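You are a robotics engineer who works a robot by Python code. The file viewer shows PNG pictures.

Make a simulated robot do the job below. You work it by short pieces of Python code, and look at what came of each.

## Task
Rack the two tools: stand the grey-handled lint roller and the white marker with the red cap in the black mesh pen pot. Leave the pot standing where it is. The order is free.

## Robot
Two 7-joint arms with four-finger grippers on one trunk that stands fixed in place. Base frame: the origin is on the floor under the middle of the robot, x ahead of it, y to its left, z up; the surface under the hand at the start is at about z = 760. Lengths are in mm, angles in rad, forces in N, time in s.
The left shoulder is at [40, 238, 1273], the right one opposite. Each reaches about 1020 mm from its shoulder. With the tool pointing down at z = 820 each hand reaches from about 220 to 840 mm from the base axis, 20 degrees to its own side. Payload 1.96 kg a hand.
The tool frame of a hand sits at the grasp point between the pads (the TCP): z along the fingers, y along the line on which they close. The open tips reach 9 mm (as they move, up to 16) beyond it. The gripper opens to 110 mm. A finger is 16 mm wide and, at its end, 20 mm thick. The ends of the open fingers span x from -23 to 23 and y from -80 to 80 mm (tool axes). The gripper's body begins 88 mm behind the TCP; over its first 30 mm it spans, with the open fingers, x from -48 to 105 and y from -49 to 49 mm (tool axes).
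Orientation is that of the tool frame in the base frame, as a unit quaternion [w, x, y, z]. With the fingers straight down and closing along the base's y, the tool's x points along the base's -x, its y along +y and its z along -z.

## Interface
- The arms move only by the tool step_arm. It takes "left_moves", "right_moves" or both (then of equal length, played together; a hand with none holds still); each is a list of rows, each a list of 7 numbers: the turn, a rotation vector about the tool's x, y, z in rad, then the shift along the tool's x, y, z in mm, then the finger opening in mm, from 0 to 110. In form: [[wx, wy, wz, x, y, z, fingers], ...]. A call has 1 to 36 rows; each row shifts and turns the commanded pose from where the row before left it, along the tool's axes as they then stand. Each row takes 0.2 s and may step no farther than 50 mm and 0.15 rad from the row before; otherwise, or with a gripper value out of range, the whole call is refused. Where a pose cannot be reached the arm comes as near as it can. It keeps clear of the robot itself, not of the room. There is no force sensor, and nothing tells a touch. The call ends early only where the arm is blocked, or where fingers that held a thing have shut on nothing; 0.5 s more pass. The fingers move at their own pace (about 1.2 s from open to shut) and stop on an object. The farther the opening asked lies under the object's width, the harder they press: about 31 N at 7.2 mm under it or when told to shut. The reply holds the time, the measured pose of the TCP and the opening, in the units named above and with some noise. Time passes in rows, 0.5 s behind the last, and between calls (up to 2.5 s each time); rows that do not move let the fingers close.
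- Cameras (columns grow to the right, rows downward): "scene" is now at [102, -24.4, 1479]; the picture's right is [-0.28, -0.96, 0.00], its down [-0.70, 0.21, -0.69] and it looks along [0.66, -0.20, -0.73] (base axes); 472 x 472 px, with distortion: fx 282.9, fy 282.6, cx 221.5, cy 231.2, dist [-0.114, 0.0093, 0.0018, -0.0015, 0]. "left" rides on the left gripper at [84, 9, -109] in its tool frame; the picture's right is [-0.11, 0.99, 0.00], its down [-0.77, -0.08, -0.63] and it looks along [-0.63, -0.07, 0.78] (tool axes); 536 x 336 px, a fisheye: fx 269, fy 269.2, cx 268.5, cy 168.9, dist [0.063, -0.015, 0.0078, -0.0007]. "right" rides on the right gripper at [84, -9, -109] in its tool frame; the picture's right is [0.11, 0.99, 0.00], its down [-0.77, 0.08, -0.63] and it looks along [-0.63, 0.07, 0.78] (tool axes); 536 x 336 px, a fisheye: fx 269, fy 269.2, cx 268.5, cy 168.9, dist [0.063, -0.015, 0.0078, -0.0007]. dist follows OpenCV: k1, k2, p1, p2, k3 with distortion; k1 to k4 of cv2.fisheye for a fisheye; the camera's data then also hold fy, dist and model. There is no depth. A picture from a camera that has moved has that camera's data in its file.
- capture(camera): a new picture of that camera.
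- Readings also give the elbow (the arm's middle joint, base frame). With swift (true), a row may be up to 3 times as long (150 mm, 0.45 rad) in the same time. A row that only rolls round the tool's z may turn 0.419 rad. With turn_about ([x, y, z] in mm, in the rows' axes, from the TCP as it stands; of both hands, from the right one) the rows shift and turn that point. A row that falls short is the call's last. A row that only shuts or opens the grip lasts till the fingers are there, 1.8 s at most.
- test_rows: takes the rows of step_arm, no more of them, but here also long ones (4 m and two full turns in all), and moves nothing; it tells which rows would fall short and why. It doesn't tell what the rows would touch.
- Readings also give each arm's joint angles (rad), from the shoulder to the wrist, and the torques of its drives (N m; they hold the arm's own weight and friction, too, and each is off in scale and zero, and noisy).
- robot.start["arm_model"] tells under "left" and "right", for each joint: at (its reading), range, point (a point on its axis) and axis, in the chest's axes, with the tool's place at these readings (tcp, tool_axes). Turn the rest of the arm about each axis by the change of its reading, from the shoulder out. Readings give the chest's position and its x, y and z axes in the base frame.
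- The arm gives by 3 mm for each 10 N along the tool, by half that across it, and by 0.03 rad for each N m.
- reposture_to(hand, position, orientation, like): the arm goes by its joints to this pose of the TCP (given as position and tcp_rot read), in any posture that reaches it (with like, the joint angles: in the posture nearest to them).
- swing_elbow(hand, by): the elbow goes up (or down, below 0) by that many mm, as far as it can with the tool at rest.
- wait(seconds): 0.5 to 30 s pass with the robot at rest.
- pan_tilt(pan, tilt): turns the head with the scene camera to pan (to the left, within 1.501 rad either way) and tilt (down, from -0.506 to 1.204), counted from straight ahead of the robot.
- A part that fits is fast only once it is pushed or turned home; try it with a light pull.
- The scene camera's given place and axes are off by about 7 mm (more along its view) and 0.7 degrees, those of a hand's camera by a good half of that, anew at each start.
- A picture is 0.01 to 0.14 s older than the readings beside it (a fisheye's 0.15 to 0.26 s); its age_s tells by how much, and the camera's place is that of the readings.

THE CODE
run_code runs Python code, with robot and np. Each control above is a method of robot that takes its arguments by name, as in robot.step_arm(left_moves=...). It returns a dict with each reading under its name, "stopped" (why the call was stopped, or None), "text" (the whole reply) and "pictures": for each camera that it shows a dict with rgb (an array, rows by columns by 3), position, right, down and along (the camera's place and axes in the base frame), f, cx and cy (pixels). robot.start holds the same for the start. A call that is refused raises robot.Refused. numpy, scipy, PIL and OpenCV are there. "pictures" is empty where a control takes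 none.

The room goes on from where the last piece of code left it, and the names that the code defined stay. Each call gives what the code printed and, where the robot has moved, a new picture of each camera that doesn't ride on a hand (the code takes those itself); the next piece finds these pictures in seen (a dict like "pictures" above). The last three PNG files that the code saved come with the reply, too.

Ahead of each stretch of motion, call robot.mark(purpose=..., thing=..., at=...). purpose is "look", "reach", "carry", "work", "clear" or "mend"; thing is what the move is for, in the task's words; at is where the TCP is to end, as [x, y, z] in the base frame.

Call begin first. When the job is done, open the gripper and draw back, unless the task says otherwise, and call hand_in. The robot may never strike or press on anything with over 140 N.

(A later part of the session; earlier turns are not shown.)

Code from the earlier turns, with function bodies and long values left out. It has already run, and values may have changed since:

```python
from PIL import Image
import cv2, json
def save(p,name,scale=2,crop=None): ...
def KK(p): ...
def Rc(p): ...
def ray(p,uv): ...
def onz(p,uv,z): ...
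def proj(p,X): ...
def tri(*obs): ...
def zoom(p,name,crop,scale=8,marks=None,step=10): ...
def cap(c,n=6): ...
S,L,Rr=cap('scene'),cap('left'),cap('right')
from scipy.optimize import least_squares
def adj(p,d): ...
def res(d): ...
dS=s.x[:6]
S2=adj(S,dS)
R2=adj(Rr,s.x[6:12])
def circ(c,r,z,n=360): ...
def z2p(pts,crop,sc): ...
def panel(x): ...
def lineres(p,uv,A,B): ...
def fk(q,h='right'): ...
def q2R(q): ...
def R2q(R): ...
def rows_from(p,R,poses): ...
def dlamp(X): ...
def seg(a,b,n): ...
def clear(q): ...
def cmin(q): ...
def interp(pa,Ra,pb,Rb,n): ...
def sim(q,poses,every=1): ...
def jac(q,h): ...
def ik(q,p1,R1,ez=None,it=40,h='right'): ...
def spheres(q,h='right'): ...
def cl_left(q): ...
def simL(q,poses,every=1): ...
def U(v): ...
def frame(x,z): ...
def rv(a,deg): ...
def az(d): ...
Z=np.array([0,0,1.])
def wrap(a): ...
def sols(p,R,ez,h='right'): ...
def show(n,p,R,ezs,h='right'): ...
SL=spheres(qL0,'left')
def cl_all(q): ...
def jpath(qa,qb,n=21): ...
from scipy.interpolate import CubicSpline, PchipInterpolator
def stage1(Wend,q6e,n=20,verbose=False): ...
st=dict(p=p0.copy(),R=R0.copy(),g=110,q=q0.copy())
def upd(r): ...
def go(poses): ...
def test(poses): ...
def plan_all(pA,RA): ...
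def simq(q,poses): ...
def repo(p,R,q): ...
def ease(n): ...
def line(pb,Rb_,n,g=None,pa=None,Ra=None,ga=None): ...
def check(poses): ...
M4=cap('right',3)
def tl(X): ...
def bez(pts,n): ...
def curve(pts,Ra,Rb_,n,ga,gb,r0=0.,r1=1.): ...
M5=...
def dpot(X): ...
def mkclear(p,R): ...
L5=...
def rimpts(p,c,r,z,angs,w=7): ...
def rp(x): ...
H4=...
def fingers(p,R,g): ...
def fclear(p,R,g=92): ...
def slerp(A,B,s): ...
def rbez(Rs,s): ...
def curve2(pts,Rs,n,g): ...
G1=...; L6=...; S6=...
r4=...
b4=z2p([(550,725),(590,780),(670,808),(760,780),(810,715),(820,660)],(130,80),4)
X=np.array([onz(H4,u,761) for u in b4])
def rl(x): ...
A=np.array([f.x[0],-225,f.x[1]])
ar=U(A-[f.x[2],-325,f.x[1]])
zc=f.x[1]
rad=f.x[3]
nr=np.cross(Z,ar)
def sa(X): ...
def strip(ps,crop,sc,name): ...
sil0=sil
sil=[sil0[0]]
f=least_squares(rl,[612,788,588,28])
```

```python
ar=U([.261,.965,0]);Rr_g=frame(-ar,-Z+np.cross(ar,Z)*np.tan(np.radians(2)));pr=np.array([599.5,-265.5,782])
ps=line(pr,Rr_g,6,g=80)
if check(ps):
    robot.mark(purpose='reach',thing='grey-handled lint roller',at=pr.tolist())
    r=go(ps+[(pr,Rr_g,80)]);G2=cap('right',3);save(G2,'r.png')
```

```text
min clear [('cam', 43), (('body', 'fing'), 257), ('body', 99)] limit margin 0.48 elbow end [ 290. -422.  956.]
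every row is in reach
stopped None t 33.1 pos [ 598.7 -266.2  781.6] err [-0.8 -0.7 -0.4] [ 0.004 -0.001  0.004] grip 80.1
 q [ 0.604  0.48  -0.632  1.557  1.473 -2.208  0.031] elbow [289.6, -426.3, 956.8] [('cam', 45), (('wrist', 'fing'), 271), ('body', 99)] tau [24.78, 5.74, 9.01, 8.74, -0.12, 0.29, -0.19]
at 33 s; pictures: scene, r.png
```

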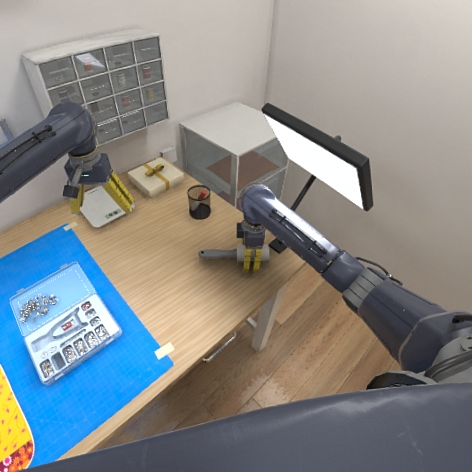

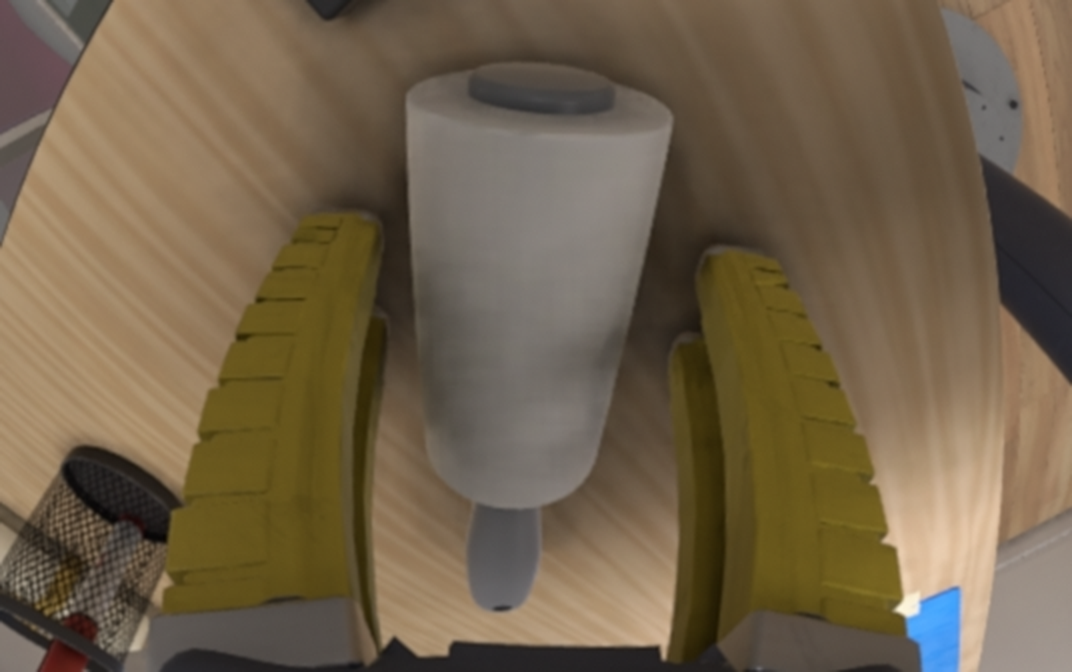

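```python
def cyl_in_tool(p,pts,rad=26.2):
    def r_(x):
        A=np.array([0,x[0],x[1]]);a=U([1,x[2],x[3]]);o=[]
        for u in pts:
            c,d=ray(p,u);c=tl(c);d=st['mR'].T@d;o.append(abs((c-A)@U(np.cross(d,a)))-rad)
        return o
    f=least_squares(r_,[0,-4,0,0]);return f.x,np.abs(f.fun).max()
cy,e=cyl_in_tool(G2,[(203.5,55),(205,110),(209,170),(213,218),(335.5,65),(325,115),(313,170),(299.5,225)]);print(cy,e)
pc_=st['p']+st['R'][:,1]*np.clip(cy[0],-4,4)
plift=pc_+Z*50+ar*12
ps=[(pc_,Rr_g,70),(pc_,Rr_g,42)]+line(plift,Rr_g,4,pa=pc_,ga=42)
if check(ps):
    go(ps[:2])
    robot.mark(purpose='carry',thing='grey-handled lint roller',at=[895,-150,905])
    go(ps[2:]+[ps[-1]]);G3=cap('right',4);save(G3,'r.png');L7=cap('left',3);S7=adj(cap('scene',4),dS);zoom(L7,'l.png',(0,50,140,170),6)
```

```text
[-3.452 -1.381 -0.027  0.009] 0.10694080742392487
min clear [('cam', 40), (('body', 'fing'), 257), ('body', 99)] limit margin 0.52 elbow end [ 313. -431.  981.]
every row is in reach
stopped None t 34.7 pos [ 602.  -265.8  782.2] err [-0.83   0.601  0.08 ] [ 0.004 -0.001  0.004] grip 50.2
 q [ 0.609  0.478 -0.632  1.546  1.471 -2.206  0.024] elbow [291.6, -424.4, 960.4] [('cam', 42), (('wrist', 'fing'), 271), ('body', 99)] tau [25.91, 5.58, 9.55, 9.03, -0.05, 0.28, -0.19]
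stopped None t 35.9 pos [ 607.3 -254.7  831.8] err [ 1.337  0.117 -0.32 ] [ 0.004 -0.001  0.004] grip 50.2
 q [ 0.686  0.492 -0.665  1.607  1.628 -2.342  0.183] elbow [312.5, -429.0, 980.5] [('cam', 46), (('body', 'fing'), 256), ('body', 149)] tau [26.31, 4.9, 9.94, 8.55, -0.07, 0.26, -0.22]
at 36 s; pictures: scene, r.png, l.png
```

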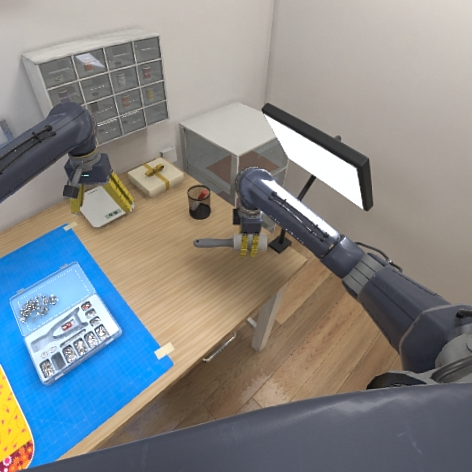

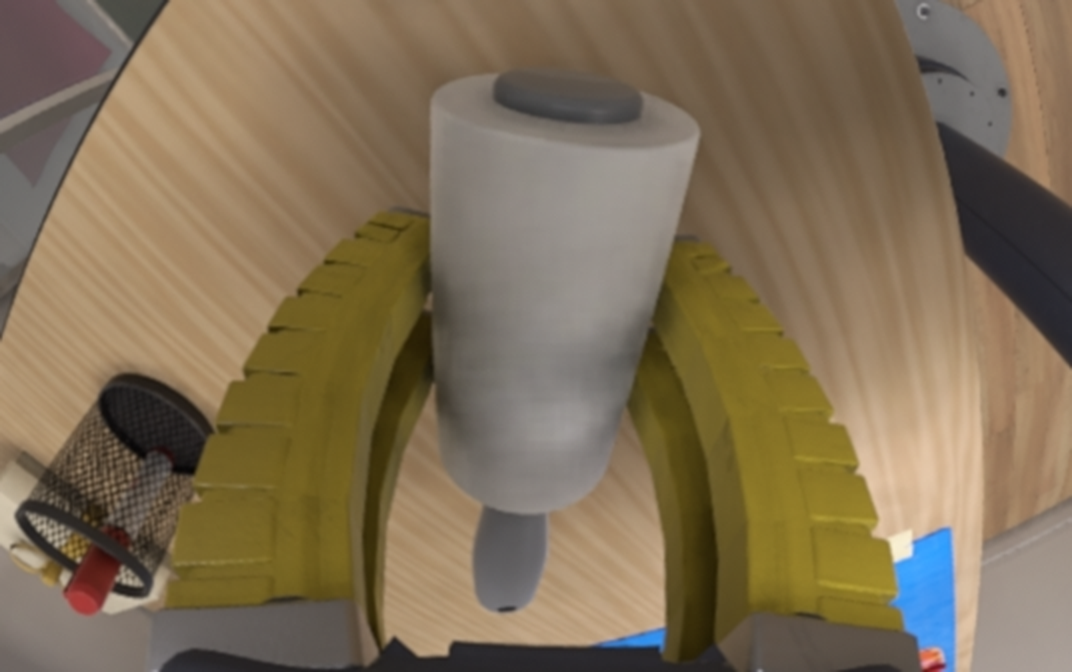

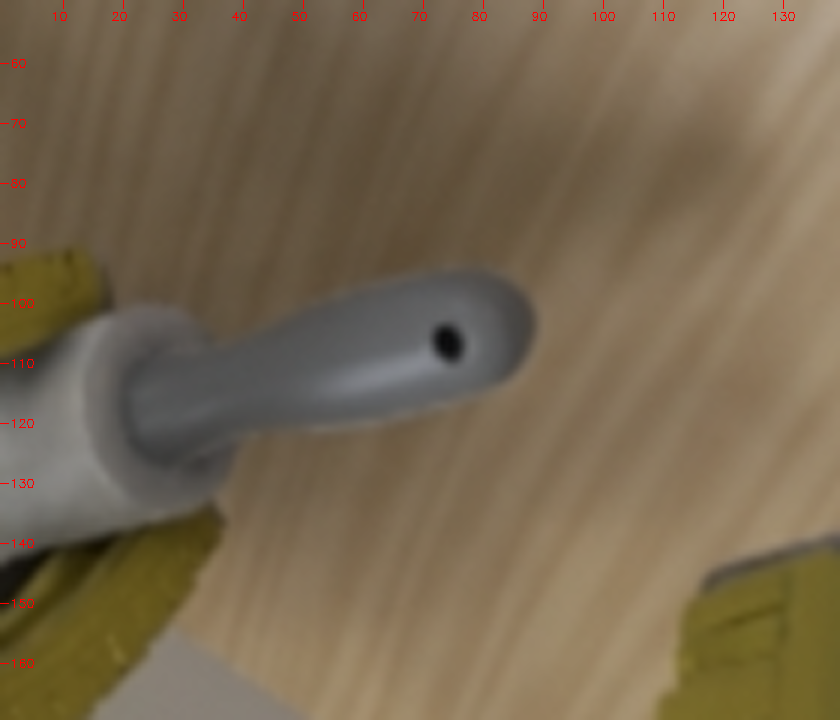

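```python
print(cyl_in_tool(G3,[(215.5,58),(215.5,110),(217,170),(219.5,222),(348.5,72),(337,120),(322,175),(305.5,229)]))
X,e=tri((G3,(253,304)),(L7,(74.2,106.7)),(S7,(196.5,241.3)));print(tl(X),e)
X,e=tri((G3,(253,304)),(L7,(74.2,106.7)));print(tl(X),e)
zoom(G3,'r.png',(0,180,120,315),8);zoom(S7,'s.png',(175,170,225,256),12,step=5)
```

```text
(array([ 0.64 , -4.549, -0.012, -0.002]), np.float64(0.12064598278211847))
[-150.165    2.734  -12.04 ] [1.6, 1.5, 1.6]
[-152.518    2.916  -12.473] [0.7, 0.7]
at 36 s; pictures: r.png, s.png
```

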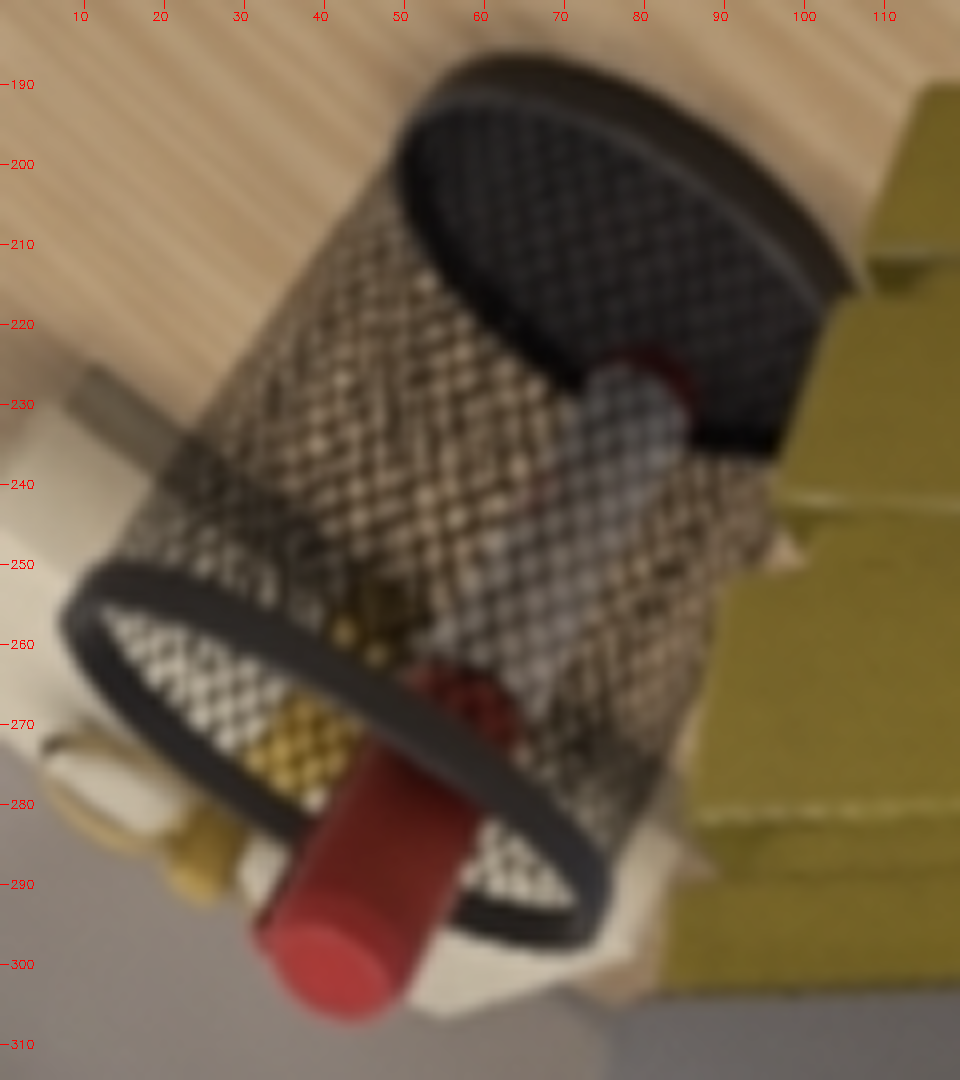

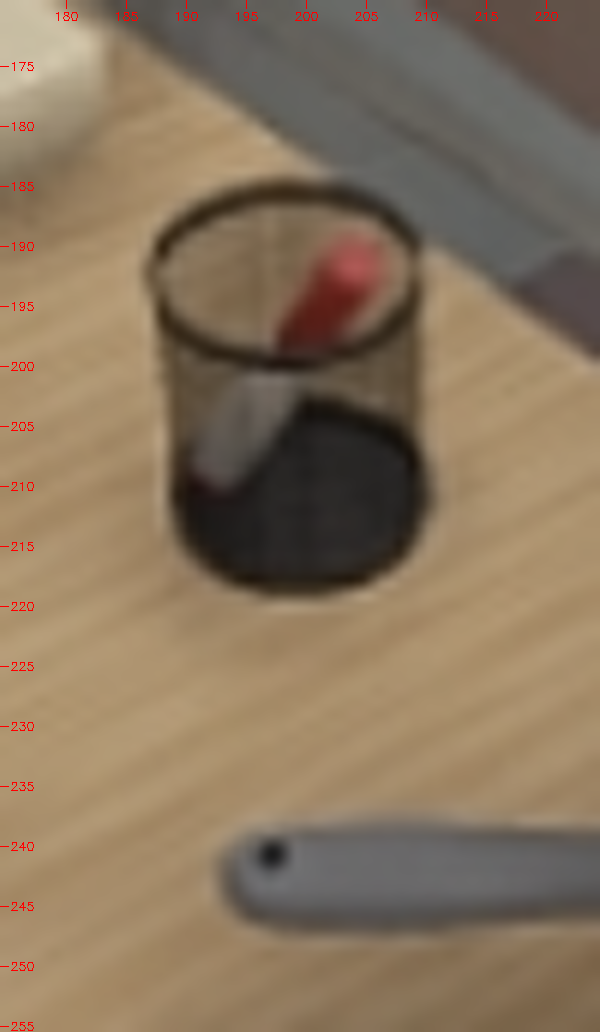

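```python
r3=z2p([(80,620),(130,580),(220,603),(330,665),(450,740),(540,815),(590,890),(570,928),(480,915),(260,825),(180,760),(110,685)],(0,180),8)
b3=z2p([(460,72),(520,55),(620,80),(720,140),(800,210),(850,275)],(0,180),8)
rS=z2p([(150,270),(290,189),(422,268),(285,361),(195,210),(380,208),(195,342),(380,337)],(175,170),12)
def pxd(p,pts,C):
    u=proj(p,C);return [cv2.pointPolygonTest(u.astype(np.float32),(float(a),float(b)),True) for a,b in pts]
def rp(x): return pxd(G3,r3,circ(x,x[3],x[2]))+pxd(G3,b3,circ(x,x[3]+1,760))+[.6*v for v in pxd(H4,r4,circ(x,x[3],x[2]))+pxd(H4,b4,circ(x,x[3]+1,760.5))]+pxd(S7,rS,circ(x,x[3],x[2]))
f=least_squares(rp,[855,-162,854,40],diff_step=1e-4);print(f.x,f.fun.round(1))
print('top',tri((G3,(41,301)),(S7,(204,191.6)),(H4,(319,210.5))),tri((G3,(41,301)),(S7,(204,191.6))))
print('tail',tri((G3,(79.5,228.5)),(S7,(192.5,208.3))),onz(G3,(79.5,228.5),767),onz(S7,(192.5,208.3),767))
```

```text
[ 855.536 -161.593  859.119   38.867] [-1.6 -1.  -1.1 -0.2 -0.3  0.1  1.6  0.  -0.5 -2.9 -2.4 -2.1 -0.2  3.   4.6  5.4  5.3  4.6  0.5  1.   1.4  1.3  0.7 -0.8 -1.9 -2.8 -2.8 -2.1 -1.8
 -0.9  0.1 -0.4 -1.  -1.  -0.9 -1.4  0.9  1.3 -1.3 -1.6  1.4  0.4 -1.  -2.1]
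top (array([ 813.908, -176.195,  888.683]), [2.9, 3.1, 1.2]) (array([ 812.246, -177.143,  889.251]), [2.8, 2.8])
tail (array([ 865.574, -141.447,  775.726]), [1.9, 1.9]) [ 883.774 -130.084  767.   ] [ 872.363 -142.125  767.   ]
at 36 s; pictures: none, as the robot has not moved
```

```python
pot=np.array([856,-162,760.]);al=az(31.5);ac=az(-58.5)
endT=np.array([-151,2.3,-4.3])  # centre of the handle's rounded end
axT=U([1,-.012,0])
mline=np.linspace([871,-141,767],[814,-176,886],15)
def Rlean(th,a=-12): return rv(np.cross(Z,al),th)@frame(Z,az(a))@rv([0,0,1],.7)
def rpose(along,across,z,th,a=-12):
    R=Rlean(th,a);return np.array([*pot[:2],z])+al*along+ac*across-R@endT,R
def rclear(p,R):
    Hh=np.array([p+R@(endT+axT*s) for s in np.linspace(0,105,12)]);Hd=np.array([p+R@(endT+axT*s) for s in np.linspace(120,200,6)])
    d=lambda A,B:np.linalg.norm(A[:,None]-B[None],axis=2).min()
    return [round(min(dpot(Hh).min()-14,dpot(Hd).min()-27)),round(min(d(Hh,mline)-23,d(Hd,mline)-36)),round(Hh[:,2].min()-774),round(min(d(np.r_[Hh,Hd],X)-r for X,r in SL.values())-20)]
for name,(pp,RR) in [('hover',rpose(8,14,915,22)),('pre',rpose(-40,-35,930,20)),('pre2',rpose(-20,-55,920,20))]:
    qh=[q for q in sols(pp,RR,1000) if q[5]<0][0];print(name,pp,qh,fk(qh)[2][3],jpath(st['q'],qh))
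    for s in np.linspace(0,1,11):
        q=st['q']+(qh-st['q'])*s;p,R,_,_=fk(q);print('  ',p.round(),(p+R@endT).round(),rclear(p,R),cl_all(q)[:2])
```

```text
Traceback (most recent call last):
  File "code47", line 14, in <module>
    qh=[q for q in sols(pp,RR,1000) if q[5]<0][0];print(name,pp,qh,fk(qh)[2][3],jpath(st['q'],qh))
       ~~~~~~~~~~~~~~~~~~~~~~~~~~~~~~~~~~~~~~~^^^
IndexError: list index out of range
at 36 s; pictures: none, as the robot has not moved
```

```python
for th in (22,10,0):
    pp,RR=rpose(5,14,905,th);print(th,pp)
    for ez in (1090,1060,1030,1000,970):
        for q in sols(pp,RR,ez):
            if q[5]<0: print('  ',ez,q.round(2),fk(q)[2][3].round(),cl_all(q)[:2])
pp,RR=rpose(-20,14,776,25);print('final',pp)
for ez in (1060,1030,1000,970):
    for q in sols(pp,RR,ez):
        if q[5]<0: print('  ',ez,q.round(2),fk(q)[2][3].round(),cl_all(q)[:2])
```

```text
22 [ 919.901 -142.345 1043.735]
   1090 [ 1.11  0.22 -1.1   1.11  0.15 -1.25 -1.76] [ 439. -305. 1090.] [('elbow', 45), (('wrist', 'body'), 102)]
   1060 [ 1.02  0.16 -0.89  1.11  0.04 -1.21 -1.92] [ 427. -284. 1060.] [('elbow', 81), (('wrist', 'body'), 102)]
   1030 [ 0.93  0.07 -0.63  1.11 -0.11 -1.14 -2.12] [ 411. -249. 1030.] [('elbow', 130), (('wrist', 'body'), 102)]
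10 [ 894.194 -158.099 1053.127]
   1090 [ 1.11  0.33 -1.24  1.27  0.04 -1.28 -1.41] [ 428. -352. 1090.] [('elbow', 11), (('wrist', 'fing'), 123)]
   1060 [ 1.02  0.29 -1.07  1.27 -0.04 -1.23 -1.55] [ 416. -338. 1060.] [('elbow', 42), (('wrist', 'fing'), 123)]
   1030 [ 0.93  0.24 -0.88  1.27 -0.14 -1.17 -1.71] [ 403. -317. 1030.] [('elbow', 80), (('wrist', 'fing'), 123)]
   1000 [ 0.84  0.15 -0.66  1.27 -0.25 -1.08 -1.9 ] [ 387. -283. 1000.] [('elbow', 127), (('wrist', 'fing'), 123)]
   970 [ 0.75 -0.04 -0.3   1.27 -0.41 -0.9  -2.26] [ 363. -210.  970.] [('wrist', 167), (('wrist', 'fing'), 123)]
0 [ 871.879 -171.773 1056.017]
   1090 [ 1.1   0.4  -1.35  1.36 -0.08 -1.34 -1.12] [ 419. -379. 1090.] [('elbow', -8), (('wrist', 'fing'), 131)]
   1060 [ 1.01  0.37 -1.18  1.36 -0.16 -1.28 -1.25] [ 406. -370. 1060.] [('elbow', 21), (('wrist', 'fing'), 131)]
   1030 [ 0.93  0.33 -1.01  1.36 -0.25 -1.2  -1.39] [ 393. -354. 1030.] [('elbow', 54), (('wrist', 'fing'), 131)]
   1000 [ 0.84  0.26 -0.83  1.36 -0.35 -1.11 -1.55] [ 378. -330. 1000.] [('elbow', 95), (('wrist', 'fing'), 131)]
   970 [ 0.75  0.16 -0.61  1.36 -0.45 -0.98 -1.75] [ 360. -292.  970.] [('elbow', 147), (('wrist', 'fing'), 131)]
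final [ 904.706 -151.657  911.417]
   1060 [ 1.05  0.2  -1.31  0.95  0.06 -1.12 -1.56] [ 425. -296. 1060.] [('elbow', 72), (('wrist', 'fing'), 89)]
   1030 [ 0.95  0.16 -1.06  0.95 -0.09 -1.07 -1.72] [ 409. -282. 1030.] [('elbow', 105), (('wrist', 'fing'), 89)]
   1000 [ 0.85  0.09 -0.77  0.95 -0.26 -0.99 -1.93] [ 389. -255. 1000.] [('elbow', 148), (('wrist', 'fing'), 89)]
at 36 s; pictures: none, as the robot has not moved
```

```python
for name,(pp,RR) in [('hover',rpose(8,10,915,10)),('pre',rpose(-10,-45,915,8)),('pre2',rpose(-20,-60,915,8))]:
    qh=[q for q in sols(pp,RR,1015) if q[5]<0][0];print(name,pp,qh,fk(qh)[2][3],jpath(st['q'],qh))
    for s in np.linspace(0,1,13):
        q=st['q']+(qh-st['q'])*s;p,R,_,_=fk(q);print('  ',p.round(),(p+R@endT).round(),rclear(p,R),cl_all(q)[:2])
```

```text
hover [ 894.662 -153.121 1063.127] [ 0.889  0.179 -0.747  1.279 -0.189 -1.136 -1.834] [ 396.621 -294.844 1015.   ] (40, 63, 0)
   [ 607. -254.  833.] [ 644. -108.  837.] [163, 165, 63, 200] [('cam', 46), (('body', 'fing'), 256)]
   [ 635. -249.  835.] [ 660. -100.  838.] [149, 148, 64, 191] [('cam', 40), (('body', 'fing'), 243)]
   [ 665. -244.  841.] [676. -94. 838.] [129, 123, 64, 185] [('cam', 44), (('body', 'fing'), 230)]
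   [ 694. -240.  849.] [692. -90. 838.] [103, 95, 64, 181] [('cam', 59), (('body', 'fing'), 218)]
   [ 723. -236.  861.] [707. -88. 837.] [76, 68, 63, 181] [('cam', 80), (('body', 'fing'), 206)]
   [ 752. -232.  876.] [724. -89. 837.] [52, 40, 63, 184] [('cam', 81), (('body', 'fing'), 196)]
   [ 780. -227.  895.] [741. -93. 837.] [34, 14, 63, 190] [('elbow', 85), (('body', 'fing'), 186)]
   [ 806. -221.  917.] [ 760. -100.  838.] [27, -3, 64, 198] [('elbow', 87), (('body', 'fing'), 178)]
   [ 830. -213.  942.] [ 780. -110.  843.] [16, -4, 69, 209] [('elbow', 90), (('wrist', 'fing'), 167)]
   [ 851. -202.  970.] [ 801. -123.  851.] [5, 3, 77, 221] [('elbow', 94), (('wrist', 'fing'), 156)]
   [ 869. -189. 1000.] [ 823. -138.  866.] [-4, 8, 92, 233] [('elbow', 98), (('wrist', 'fing'), 145)]
   [ 883. -173. 1031.] [ 846. -153.  887.] [24, 12, 113, 244] [('elbow', 102), (('wrist', 'fing'), 133)]
   [ 895. -153. 1063.] [ 868. -166.  915.] [50, 39, 141, 251] [('elbow', 107), (('wrist', 'fing'), 122)]
pre [ 846.154 -118.341 1064.069] [ 0.894  0.234 -0.93   1.447 -0.11  -1.361 -1.622] [ 392.774 -315.283 1015.   ] (43, 62, 0)
   [ 607. -254.  833.] [ 644. -108.  837.] [163, 165, 63, 200] [('cam', 46), (('body', 'fing'), 256)]
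   [ 631. -249.  835.] [ 655. -100.  835.] [154, 154, 61, 194] [('cam', 43), (('body', 'fing'), 241)]
   [ 656. -244.  841.] [665. -93. 833.] [138, 131, 59, 189] [('cam', 49), (('body', 'fing'), 227)]
   [ 681. -238.  849.] [676. -88. 831.] [115, 108, 57, 187] [('cam', 64), (('body', 'fing'), 212)]
   [ 706. -232.  861.] [687. -85. 829.] [93, 84, 55, 185] [('elbow', 81), (('body', 'fing'), 197)]
   [ 730. -225.  876.] [700. -85. 828.] [71, 60, 54, 186] [('elbow', 80), (('body', 'fing'), 183)]
   [ 754. -216.  895.] [714. -87. 829.] [53, 36, 55, 188] [('elbow', 80), (('body', 'fing'), 168)]
   [ 776. -206.  917.] [729. -91. 831.] [43, 17, 57, 190] [('elbow', 81), (('body', 'fing'), 155)]
   [ 796. -194.  942.] [746. -97. 837.] [45, 12, 63, 193] [('elbow', 82), (('body', 'fing'), 142)]
   [ 814. -179.  970.] [ 764. -105.  848.] [39, 27, 74, 195] [('elbow', 84), (('body', 'fing'), 130)]
   [ 828. -162. 1000.] [ 784. -113.  864.] [31, 32, 90, 196] [('elbow', 86), (('body', 'fing'), 118)]
   [ 839. -142. 1032.] [ 804. -122.  886.] [25, 31, 112, 195] [('elbow', 89), (('body', 'fing'), 109)]
   [ 846. -118. 1064.] [ 824. -129.  915.] [45, 33, 141, 194] [('elbow', 92), (('wrist', 'fing'), 100)]
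pre2 [ 829.79  -110.776 1064.069] [ 0.895  0.249 -0.972  1.503 -0.078 -1.432 -1.579] [ 391.449 -321.12  1015.   ] (44, 60, 0)
   [ 607. -254.  833.] [ 644. -108.  837.] [163, 165, 63, 200] [('cam', 46), (('body', 'fing'), 256)]
   [ 630. -249.  836.] [653. -99. 834.] [156, 155, 60, 194] [('cam', 44), (('body', 'fing'), 241)]
   [ 653. -243.  841.] [661. -93. 832.] [140, 134, 58, 190] [('cam', 51), (('body', 'fing'), 225)]
   [ 677. -237.  850.] [670. -88. 830.] [119, 112, 56, 188] [('cam', 65), (('body', 'fing'), 210)]
   [ 701. -231.  862.] [680. -85. 828.] [98, 89, 54, 186] [('elbow', 80), (('body', 'fing'), 195)]
   [ 724. -223.  877.] [691. -84. 827.] [77, 66, 53, 186] [('elbow', 79), (('body', 'fing'), 179)]
   [ 746. -213.  896.] [704. -85. 827.] [60, 43, 53, 187] [('elbow', 79), (('body', 'fing'), 164)]
   [ 767. -202.  918.] [718. -89. 831.] [51, 26, 57, 188] [('elbow', 79), (('body', 'fing'), 149)]
   [ 785. -189.  943.] [734. -94. 837.] [53, 21, 63, 189] [('elbow', 80), (('body', 'fing'), 135)]
   [ 801. -173.  971.] [ 751. -101.  848.] [51, 33, 74, 188] [('elbow', 81), (('body', 'fing'), 122)]
   [ 815. -155. 1000.] [ 770. -109.  864.] [45, 42, 90, 186] [('elbow', 83), (('body', 'fing'), 109)]
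   [ 824. -134. 1032.] [ 789. -116.  886.] [36, 41, 112, 182] [('elbow', 85), (('body', 'fing'), 98)]
   [ 830. -111. 1064.] [ 808. -121.  915.] [49, 39, 141, 178] [('elbow', 88), (('body', 'fing'), 89)]
at 36 s; pictures: none, as the robot has not moved
```

```python
c=[(tri((S2,(286.5+(313-286.5)*s,218+(177-218)*s)),(R2,(172,236))),s) for s in np.linspace(.3,1.3,21)];X=min(c,key=lambda t:t[0][1][0]);print(X)
B=np.array([640,-397,869.]);neck=np.r_[np.linspace([632,-390,770],B,8),np.linspace(B,B+(X[0][0]-B)*(1150-869)/(X[0][0][2]-869),24)]
pp,RR=rpose(-35,-70,915,8);qh=[q for q in sols(pp,RR,1000) if q[5]<0][0]
js=[st['q']+(qh-st['q'])*s for s in np.linspace(0,1,31)]
c1=np.min([rclear(*fk(q)[:2]) for q in js],0);c2=min((cmin(q) for q in js),key=lambda t:t[1]);print(c1,c2)
phv,Rhv=rpose(6,14,888,20)
ps=curve([pp,phv+Z*30,phv],RR,Rhv,7,42,42);qs=simq(qh,ps);print(np.min([rclear(p,R) for p,R,g in ps],0),min(cmin(q)[1] for q in qs))
if c1.min()>25 and c2[1]>25:
    robot.mark(purpose='carry',thing='grey-handled lint roller',at=[905,-152,911])
    r=repo(pp,RR,qh)
    if not r['stopped'] and check(ps): go(ps+[ps[-1]])
    G4=cap('right',4);save(G4,'r.png')
    zoom(G4,'r2.png',(195,235,335,336),7,marks=np.r_[proj(G4,circ(pot,39.5,856,60))])
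```

```text
((array([ 649.754, -444.231,  964.987]), [0.1, 0.1]), np.float64(0.7))
[ 48  30  53 167] ('fore0', 63)
[ 25  24 114 184] 64
stopped None t 39.5 pos [ 811.4 -111.  1064.3] err [-0.375 -0.913  0.231] [-0.002  0.001 -0.002] grip 50.2
 q [ 0.843  0.243 -0.923  1.567 -0.099 -1.459 -1.623] elbow [379.0, -319.4, 997.7] [('elbow', 103), (('body', 'fing'), 86), ('fore0', 173)] tau [30.67, -2.01, 9.76, 9.12, -1.62, 0.34, -0.14]
 wanted [ 0.849  0.248 -0.934  1.569 -0.088 -1.463 -1.613]
min clear [('elbow', 66), (('body', 'fing'), 95), ('fore0', 184)] limit margin 0.6 elbow end [ 427. -299. 1064.]
every row is in reach
stopped None t 41.4 pos [ 916.3 -143.9 1026.4] err [-0.295  0.472 -2.335] [ 0.     0.003 -0.004] grip 50.2
 q [ 1.031  0.197 -1.     1.112  0.026 -1.196 -1.78 ] elbow [425.8, -297.5, 1063.1] [('elbow', 69), (('wrist', 'fing'), 105), ('body', 232)] tau [35.79, -2.14, 9.84, 8.9, -1.28, 0.22, -0.22]
at 41 s; pictures: scene, r.png, r2.png
```

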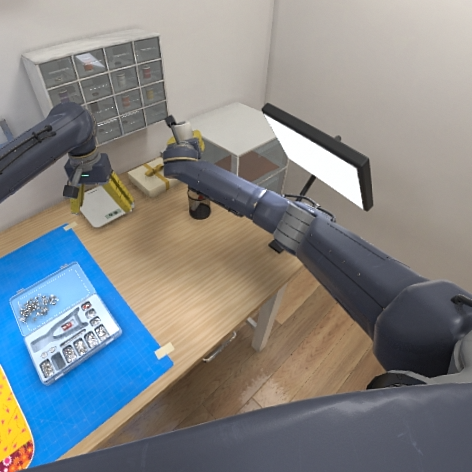

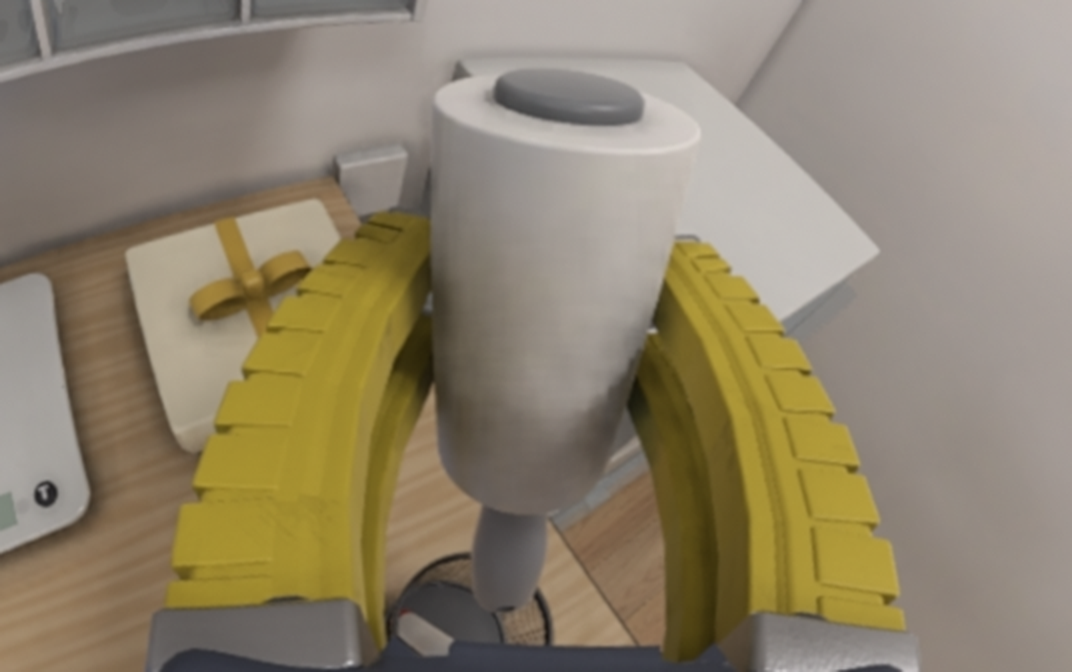

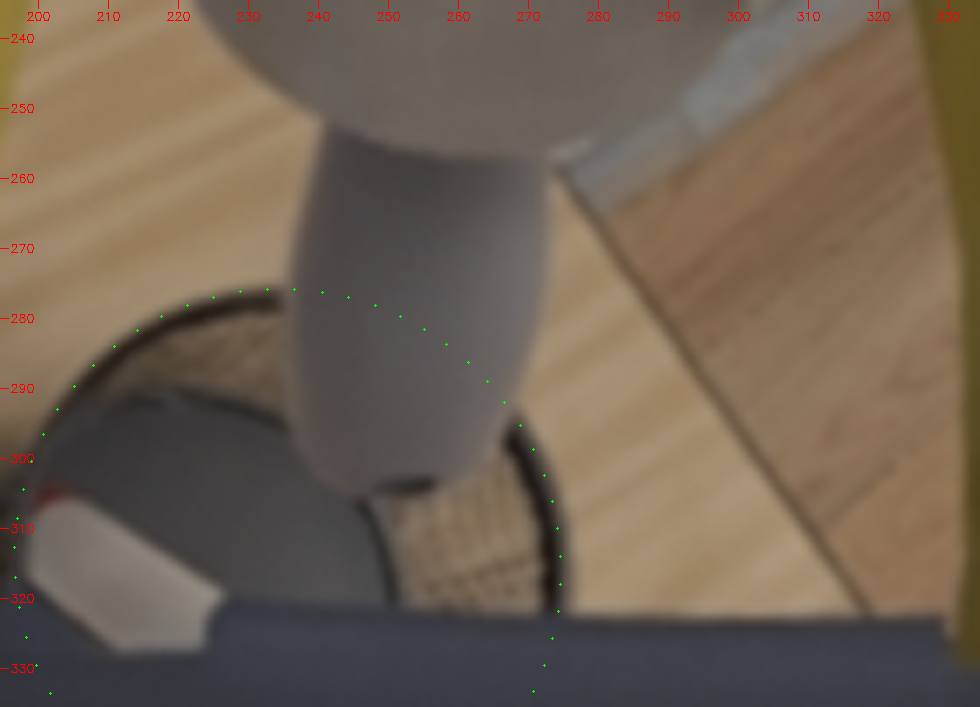

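```python
r5=z2p([(20,500),(55,425),(100,372),(180,320),(270,300),(515,440),(545,510),(555,580)],(195,235),7)
b5=z2p([(165,400),(230,408),(285,430),(365,505),(388,560),(395,600)],(195,235),7)
for z in (850,853,856):
    X=np.array([onz(G4,u,z) for u in r5]);f=least_squares(lambda x:np.linalg.norm(X[:,:2]-x[:2],axis=1)-x[2],[851,-159,39]);print(z,f.x,np.abs(f.fun).max())
X=np.array([onz(G4,u,764) for u in b5]);f=least_squares(lambda x:np.linalg.norm(X[:,:2]-x[:2],axis=1)-38.5,[851,-159]);print(f.x,f.fun)
def aa(X): return np.array([(X-pot)@al,(X-pot)@ac,X[2]]).round(1)
print('tail',aa(onz(G4,(201.5,309.5),768)),'upper edge',aa(onz(G4,(206,305.3),772)),[aa(onz(G4,(226,318.5),z)) for z in (800,810,820)])
print(cyl_in_tool(G4,[(216.5,58),(216,110),(217,170),(219.5,222),(349,74),(338,120),(322.5,175),(305.5,229)]))
print('end',aa(st['mp']+st['mR']@endT))
zoom(G4,'r2.png',(185,255,295,336),9,marks=np.r_[proj(G4,mline),proj(G4,st['mp']+st['mR']@endT)])
```

```text
850 [ 854.901 -162.62    39.88 ] 0.2730055338297248
853 [ 854.735 -161.912   39.453] 0.27008256071052017
856 [ 854.569 -161.204   39.026] 0.26715958832017606
[ 854.539 -163.335] [ 0.501 -0.21  -0.37   0.042  0.051  0.196]
tail [ 25.2 -13.1 768. ] upper edge [ 26.3  -5.8 772. ] [array([ -0.4,  -0.5, 800. ]), array([  0.2,  -2.5, 810. ]), array([  0.8,  -4.4, 820. ])]
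(array([ 1.537, -3.182, -0.009, -0.004]), np.float64(0.18245485673567785))
end [  5.9  14.2 885.7]
at 41 s; pictures: r2.png
```

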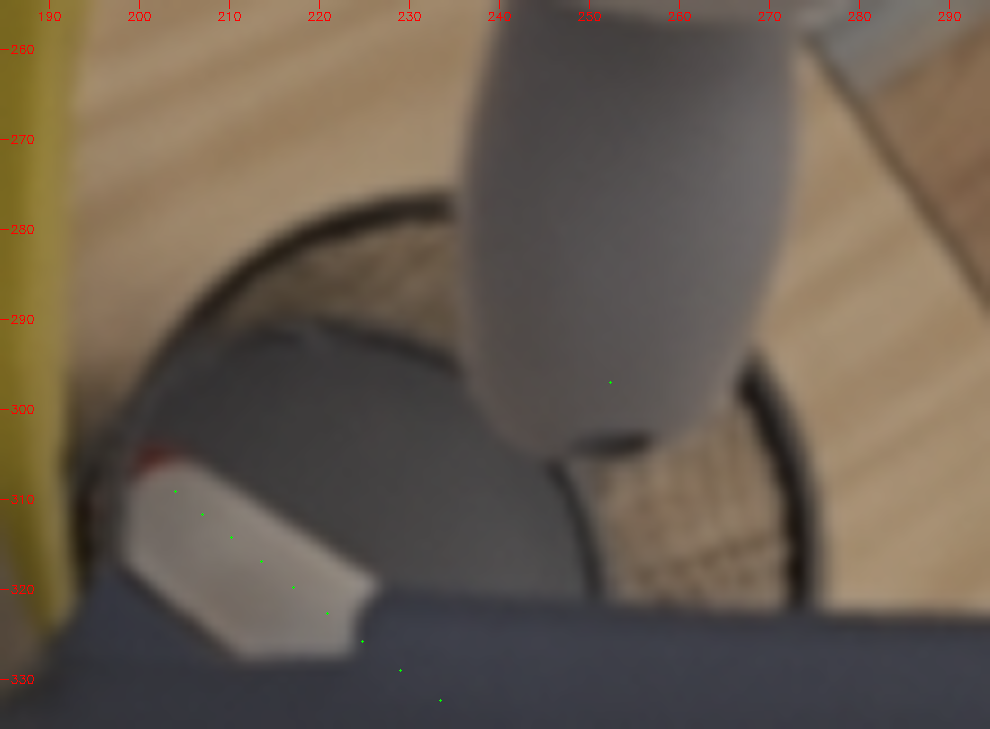

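```python
pot=np.array([854.8,-162.3,760.])
zs=888+(779-888)*ease(10)
ps=[(*rpose(float(PchipInterpolator([779,815,855,888],[-18.5,-14,-2,7])(z)),14,z,20+4*(888-z)/109),42) for z in zs]
print([rclear(p,R)[:2] for p,R,g in ps])
if check(ps):
    robot.mark(purpose='carry',thing='grey-handled lint roller',at=ps[-1][0].tolist())
    go(ps+[ps[-1]]);G5=cap('right',4);S8=adj(cap('scene',4),dS);L8=cap('left',3)
    print('end',aa(st['mp']+st['mR']@endT))
    zoom(G5,'r2.png',(175,190,335,336),6,marks=np.r_[proj(G5,circ(pot,39.5,853,60)),proj(G5,circ(pot,38.5,764,40)),proj(G5,mline)]);zoom(S8,'s.png',(160,140,230,230),10)
```

```text
[[19, 22], [14, 17], [9, 10], [8, 5], [6, 1], [4, 1], [2, 1], [1, 1], [0, 1], [0, 1]]
min clear [('elbow', 70), (('wrist', 'fing'), 90), ('body', 126)] limit margin 0.58 elbow end [ 408. -287. 1029.]
every row is in reach
stopped None t 43.6 pos [ 903.4 -151.8  914.7] err [ 0.639  0.613 -0.865] [-0.001 -0.002 -0.005] grip 50.2
 q [ 0.949  0.173 -1.065  0.969 -0.089 -1.084 -1.707] elbow [409.1, -285.8, 1031.3] [('elbow', 103), (('wrist', 'fing'), 89), ('body', 126)] tau [34.62, -2.03, 9.16, 8.87, -1.28, 0.02, -0.2]
end [-18.3  14.2 778.4]
at 44 s; pictures: scene, r2.png, s.png
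```

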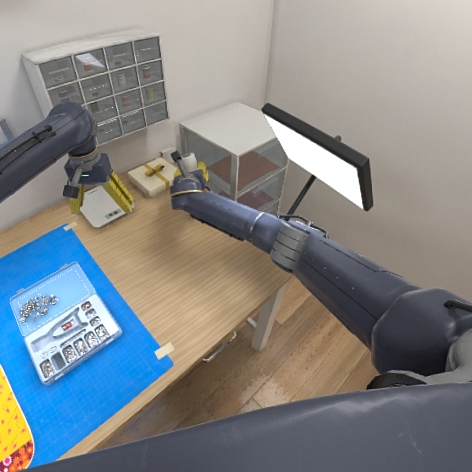

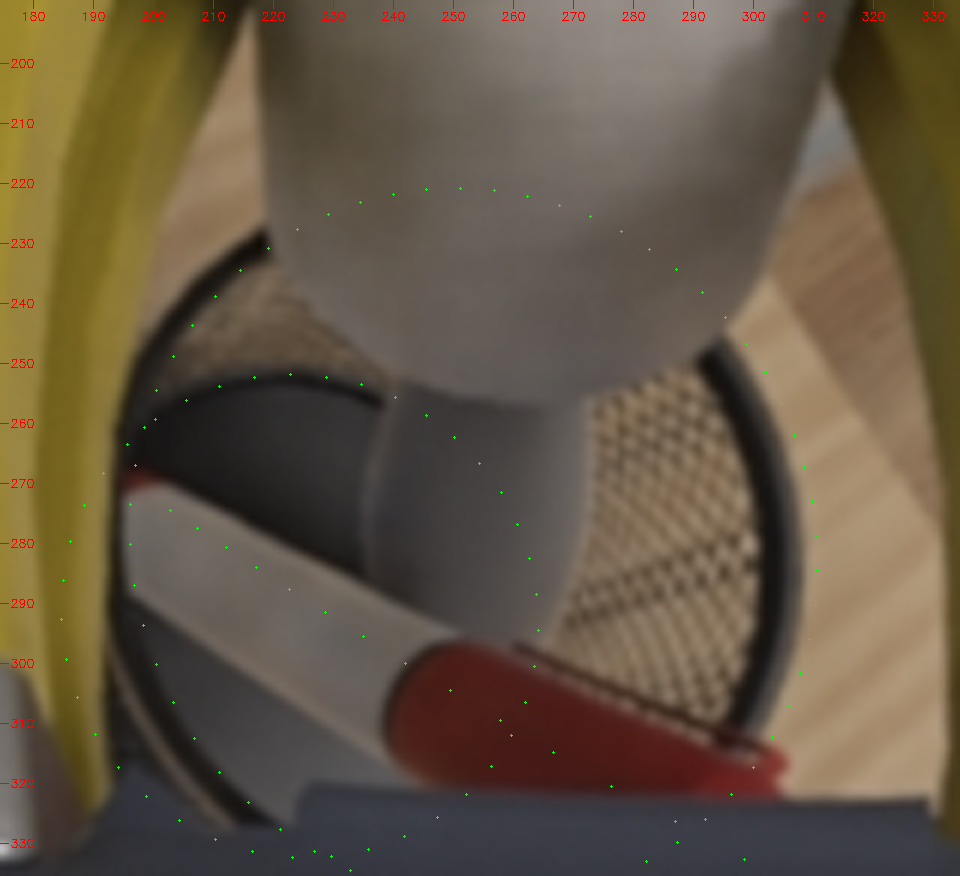

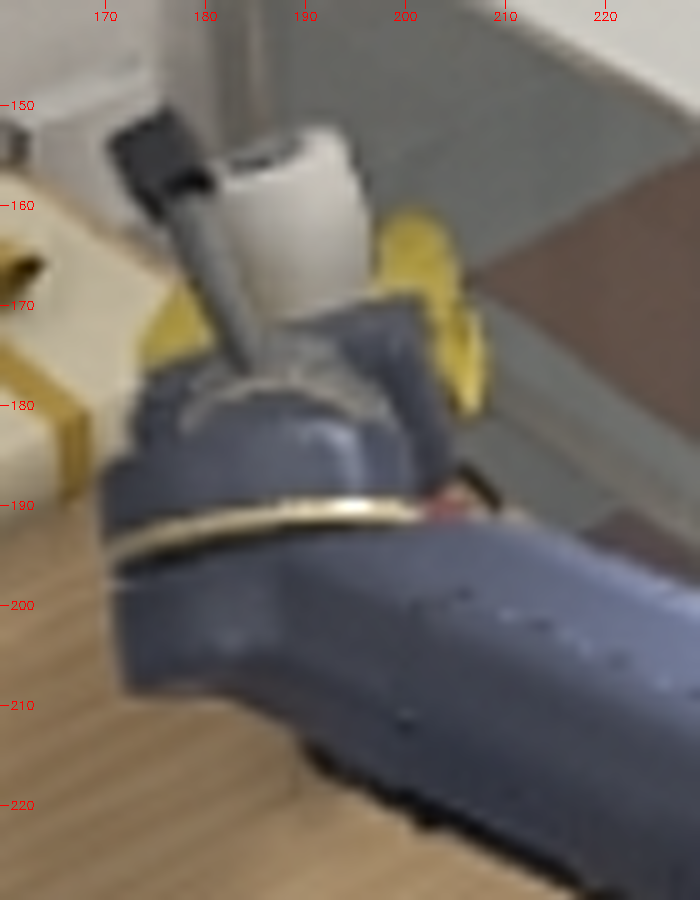

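```python
r6=z2p([(262,243),(200,295),(150,360),(125,440),(115,560),(135,670),(180,755),(235,815),(712,355),(752,420),(776,510),(778,600),(760,680),(738,725)],(175,190),6)
b6=z2p([(150,425),(210,390),(290,377),(340,385),(380,400)],(175,190),6)
for z in (846,850,853,856):
    X=np.array([onz(G5,u,z) for u in r6]);f=least_squares(lambda x:np.linalg.norm(X[:,:2]-x[:2],axis=1)-x[2],[851,-159,39]);print(z,f.x,np.abs(f.fun).max())
X=np.array([onz(G5,u,764) for u in b6]);f=least_squares(lambda x:np.linalg.norm(X[:,:2]-x[:2],axis=1)-38.5,[851,-159]);print(f.x,f.fun)
strip([L,L6,L8],(145,160,195,215),8,'l.png');strip([G4,G5],(180,20,380,336),3,'r.png')
```

```text
846 [ 855.555 -161.059   39.707] 0.6750061364668909
850 [ 855.049 -159.665   38.8  ] 0.6595951161534046
853 [ 854.67  -158.619   38.12 ] 0.648036711328011
856 [ 854.29  -157.574   37.44 ] 0.6364783867820734
[ 854.103 -161.076] [-0.314  0.218  0.308  0.01  -0.297]
at 44 s; pictures: l.png, r.png
```

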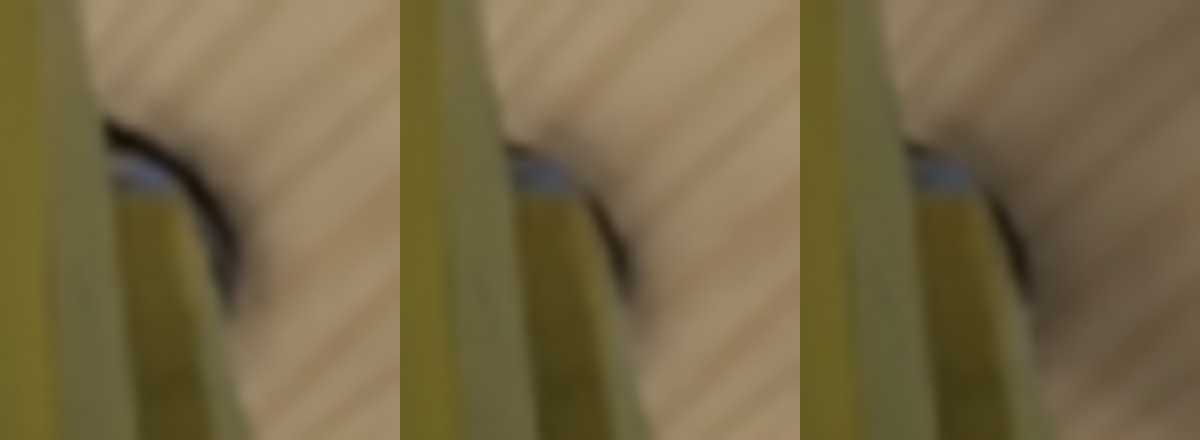

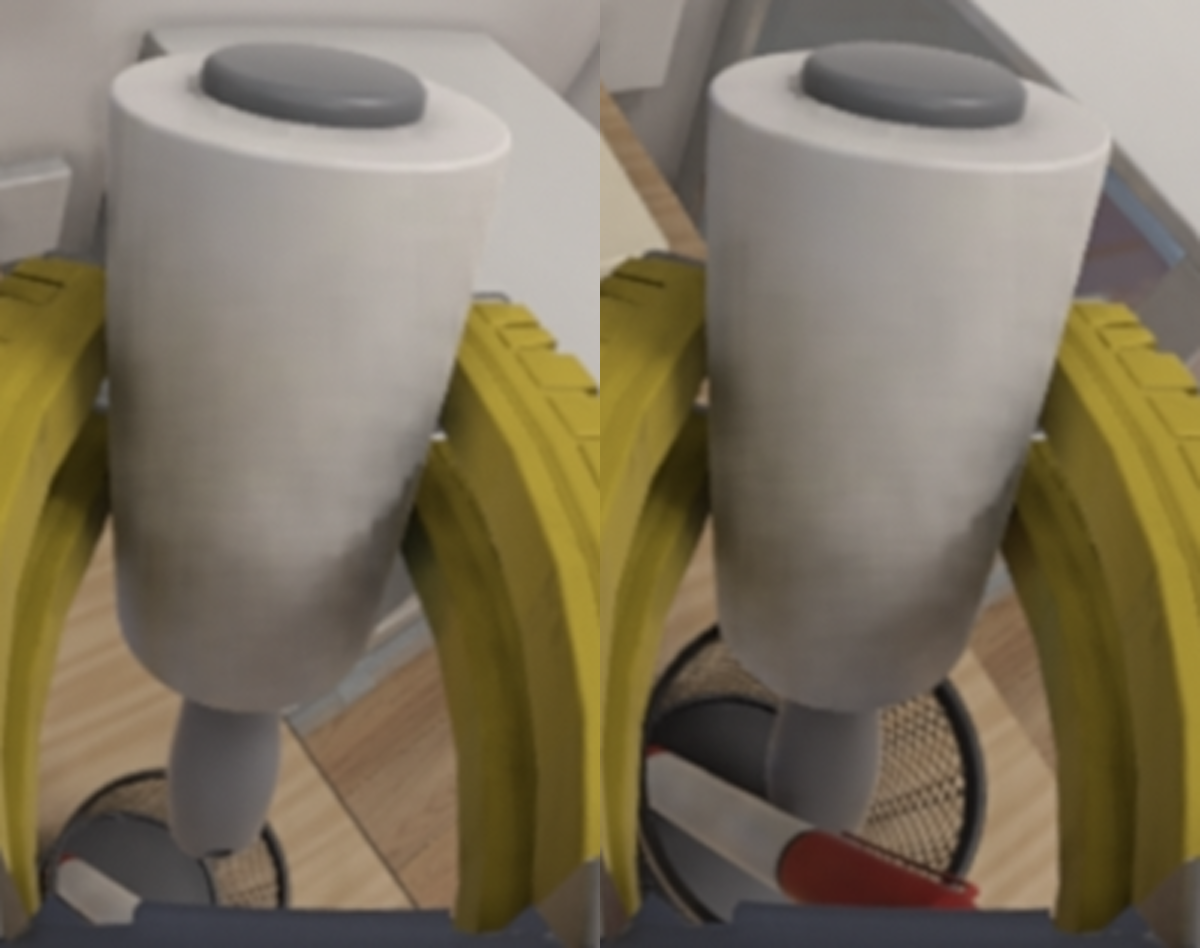

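```python
pf,Rf=rpose(-19.5,12.5,776,27)
ps=line(pf,Rf,3)
if check(ps):
    robot.mark(purpose='carry',thing='grey-handled lint roller',at=pf.tolist())
    go(ps)
    robot.mark(purpose='clear',thing='grey-handled lint roller',at=pf.tolist())
    go([(pf,Rf,g) for g in (52,56,60,65,72,80,80,80)])
    G6=cap('right',4);S9=adj(cap('scene',4),dS);L9=cap('left',3)
    save(G6,'r.png');zoom(G6,'r2.png',(165,190,335,336),6,marks=np.r_[proj(G6,circ([855,-160.3],39.2,848.5,60)),proj(G6,circ([854.1,-161],38.5,764,40))]);strip([L8,L9],(145,160,195,215),8,'l.png')
```

```text
min clear [('elbow', 103), (('wrist', 'fing'), 84), ('body', 123)] limit margin 0.55 elbow end [ 413. -276. 1035.]
every row is in reach
stopped None t 44.5 pos [ 907.1 -148.4  909.2] err [-0.044 -0.432  0.201] [-0.002 -0.002  0.002] grip 50.2
 q [ 0.969  0.148 -1.07   0.918 -0.047 -1.08  -1.754] elbow [414.2, -276.1, 1038.4] [('elbow', 106), (('wrist', 'fing'), 83), ('body', 125)] tau [32.05, -2.76, 7.76, 7.74, -0.62, 0.47, -0.01]
stopped None t 46.2 pos [ 907.1 -146.8  908.8] err [-0.044  1.168 -0.199] [-0.     0.001 -0.003] grip 80.6
 q [ 0.969  0.147 -1.073  0.911 -0.054 -1.077 -1.752] elbow [411.7, -275.7, 1036.4] [('elbow', 106), (('wrist', 'fing'), 84), ('body', 123)] tau [33.35, -1.92, 8.47, 8.16, -1.14, 0.15, -0.18]
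at 46 s; pictures: scene, r.png, r2.png, l.png
```

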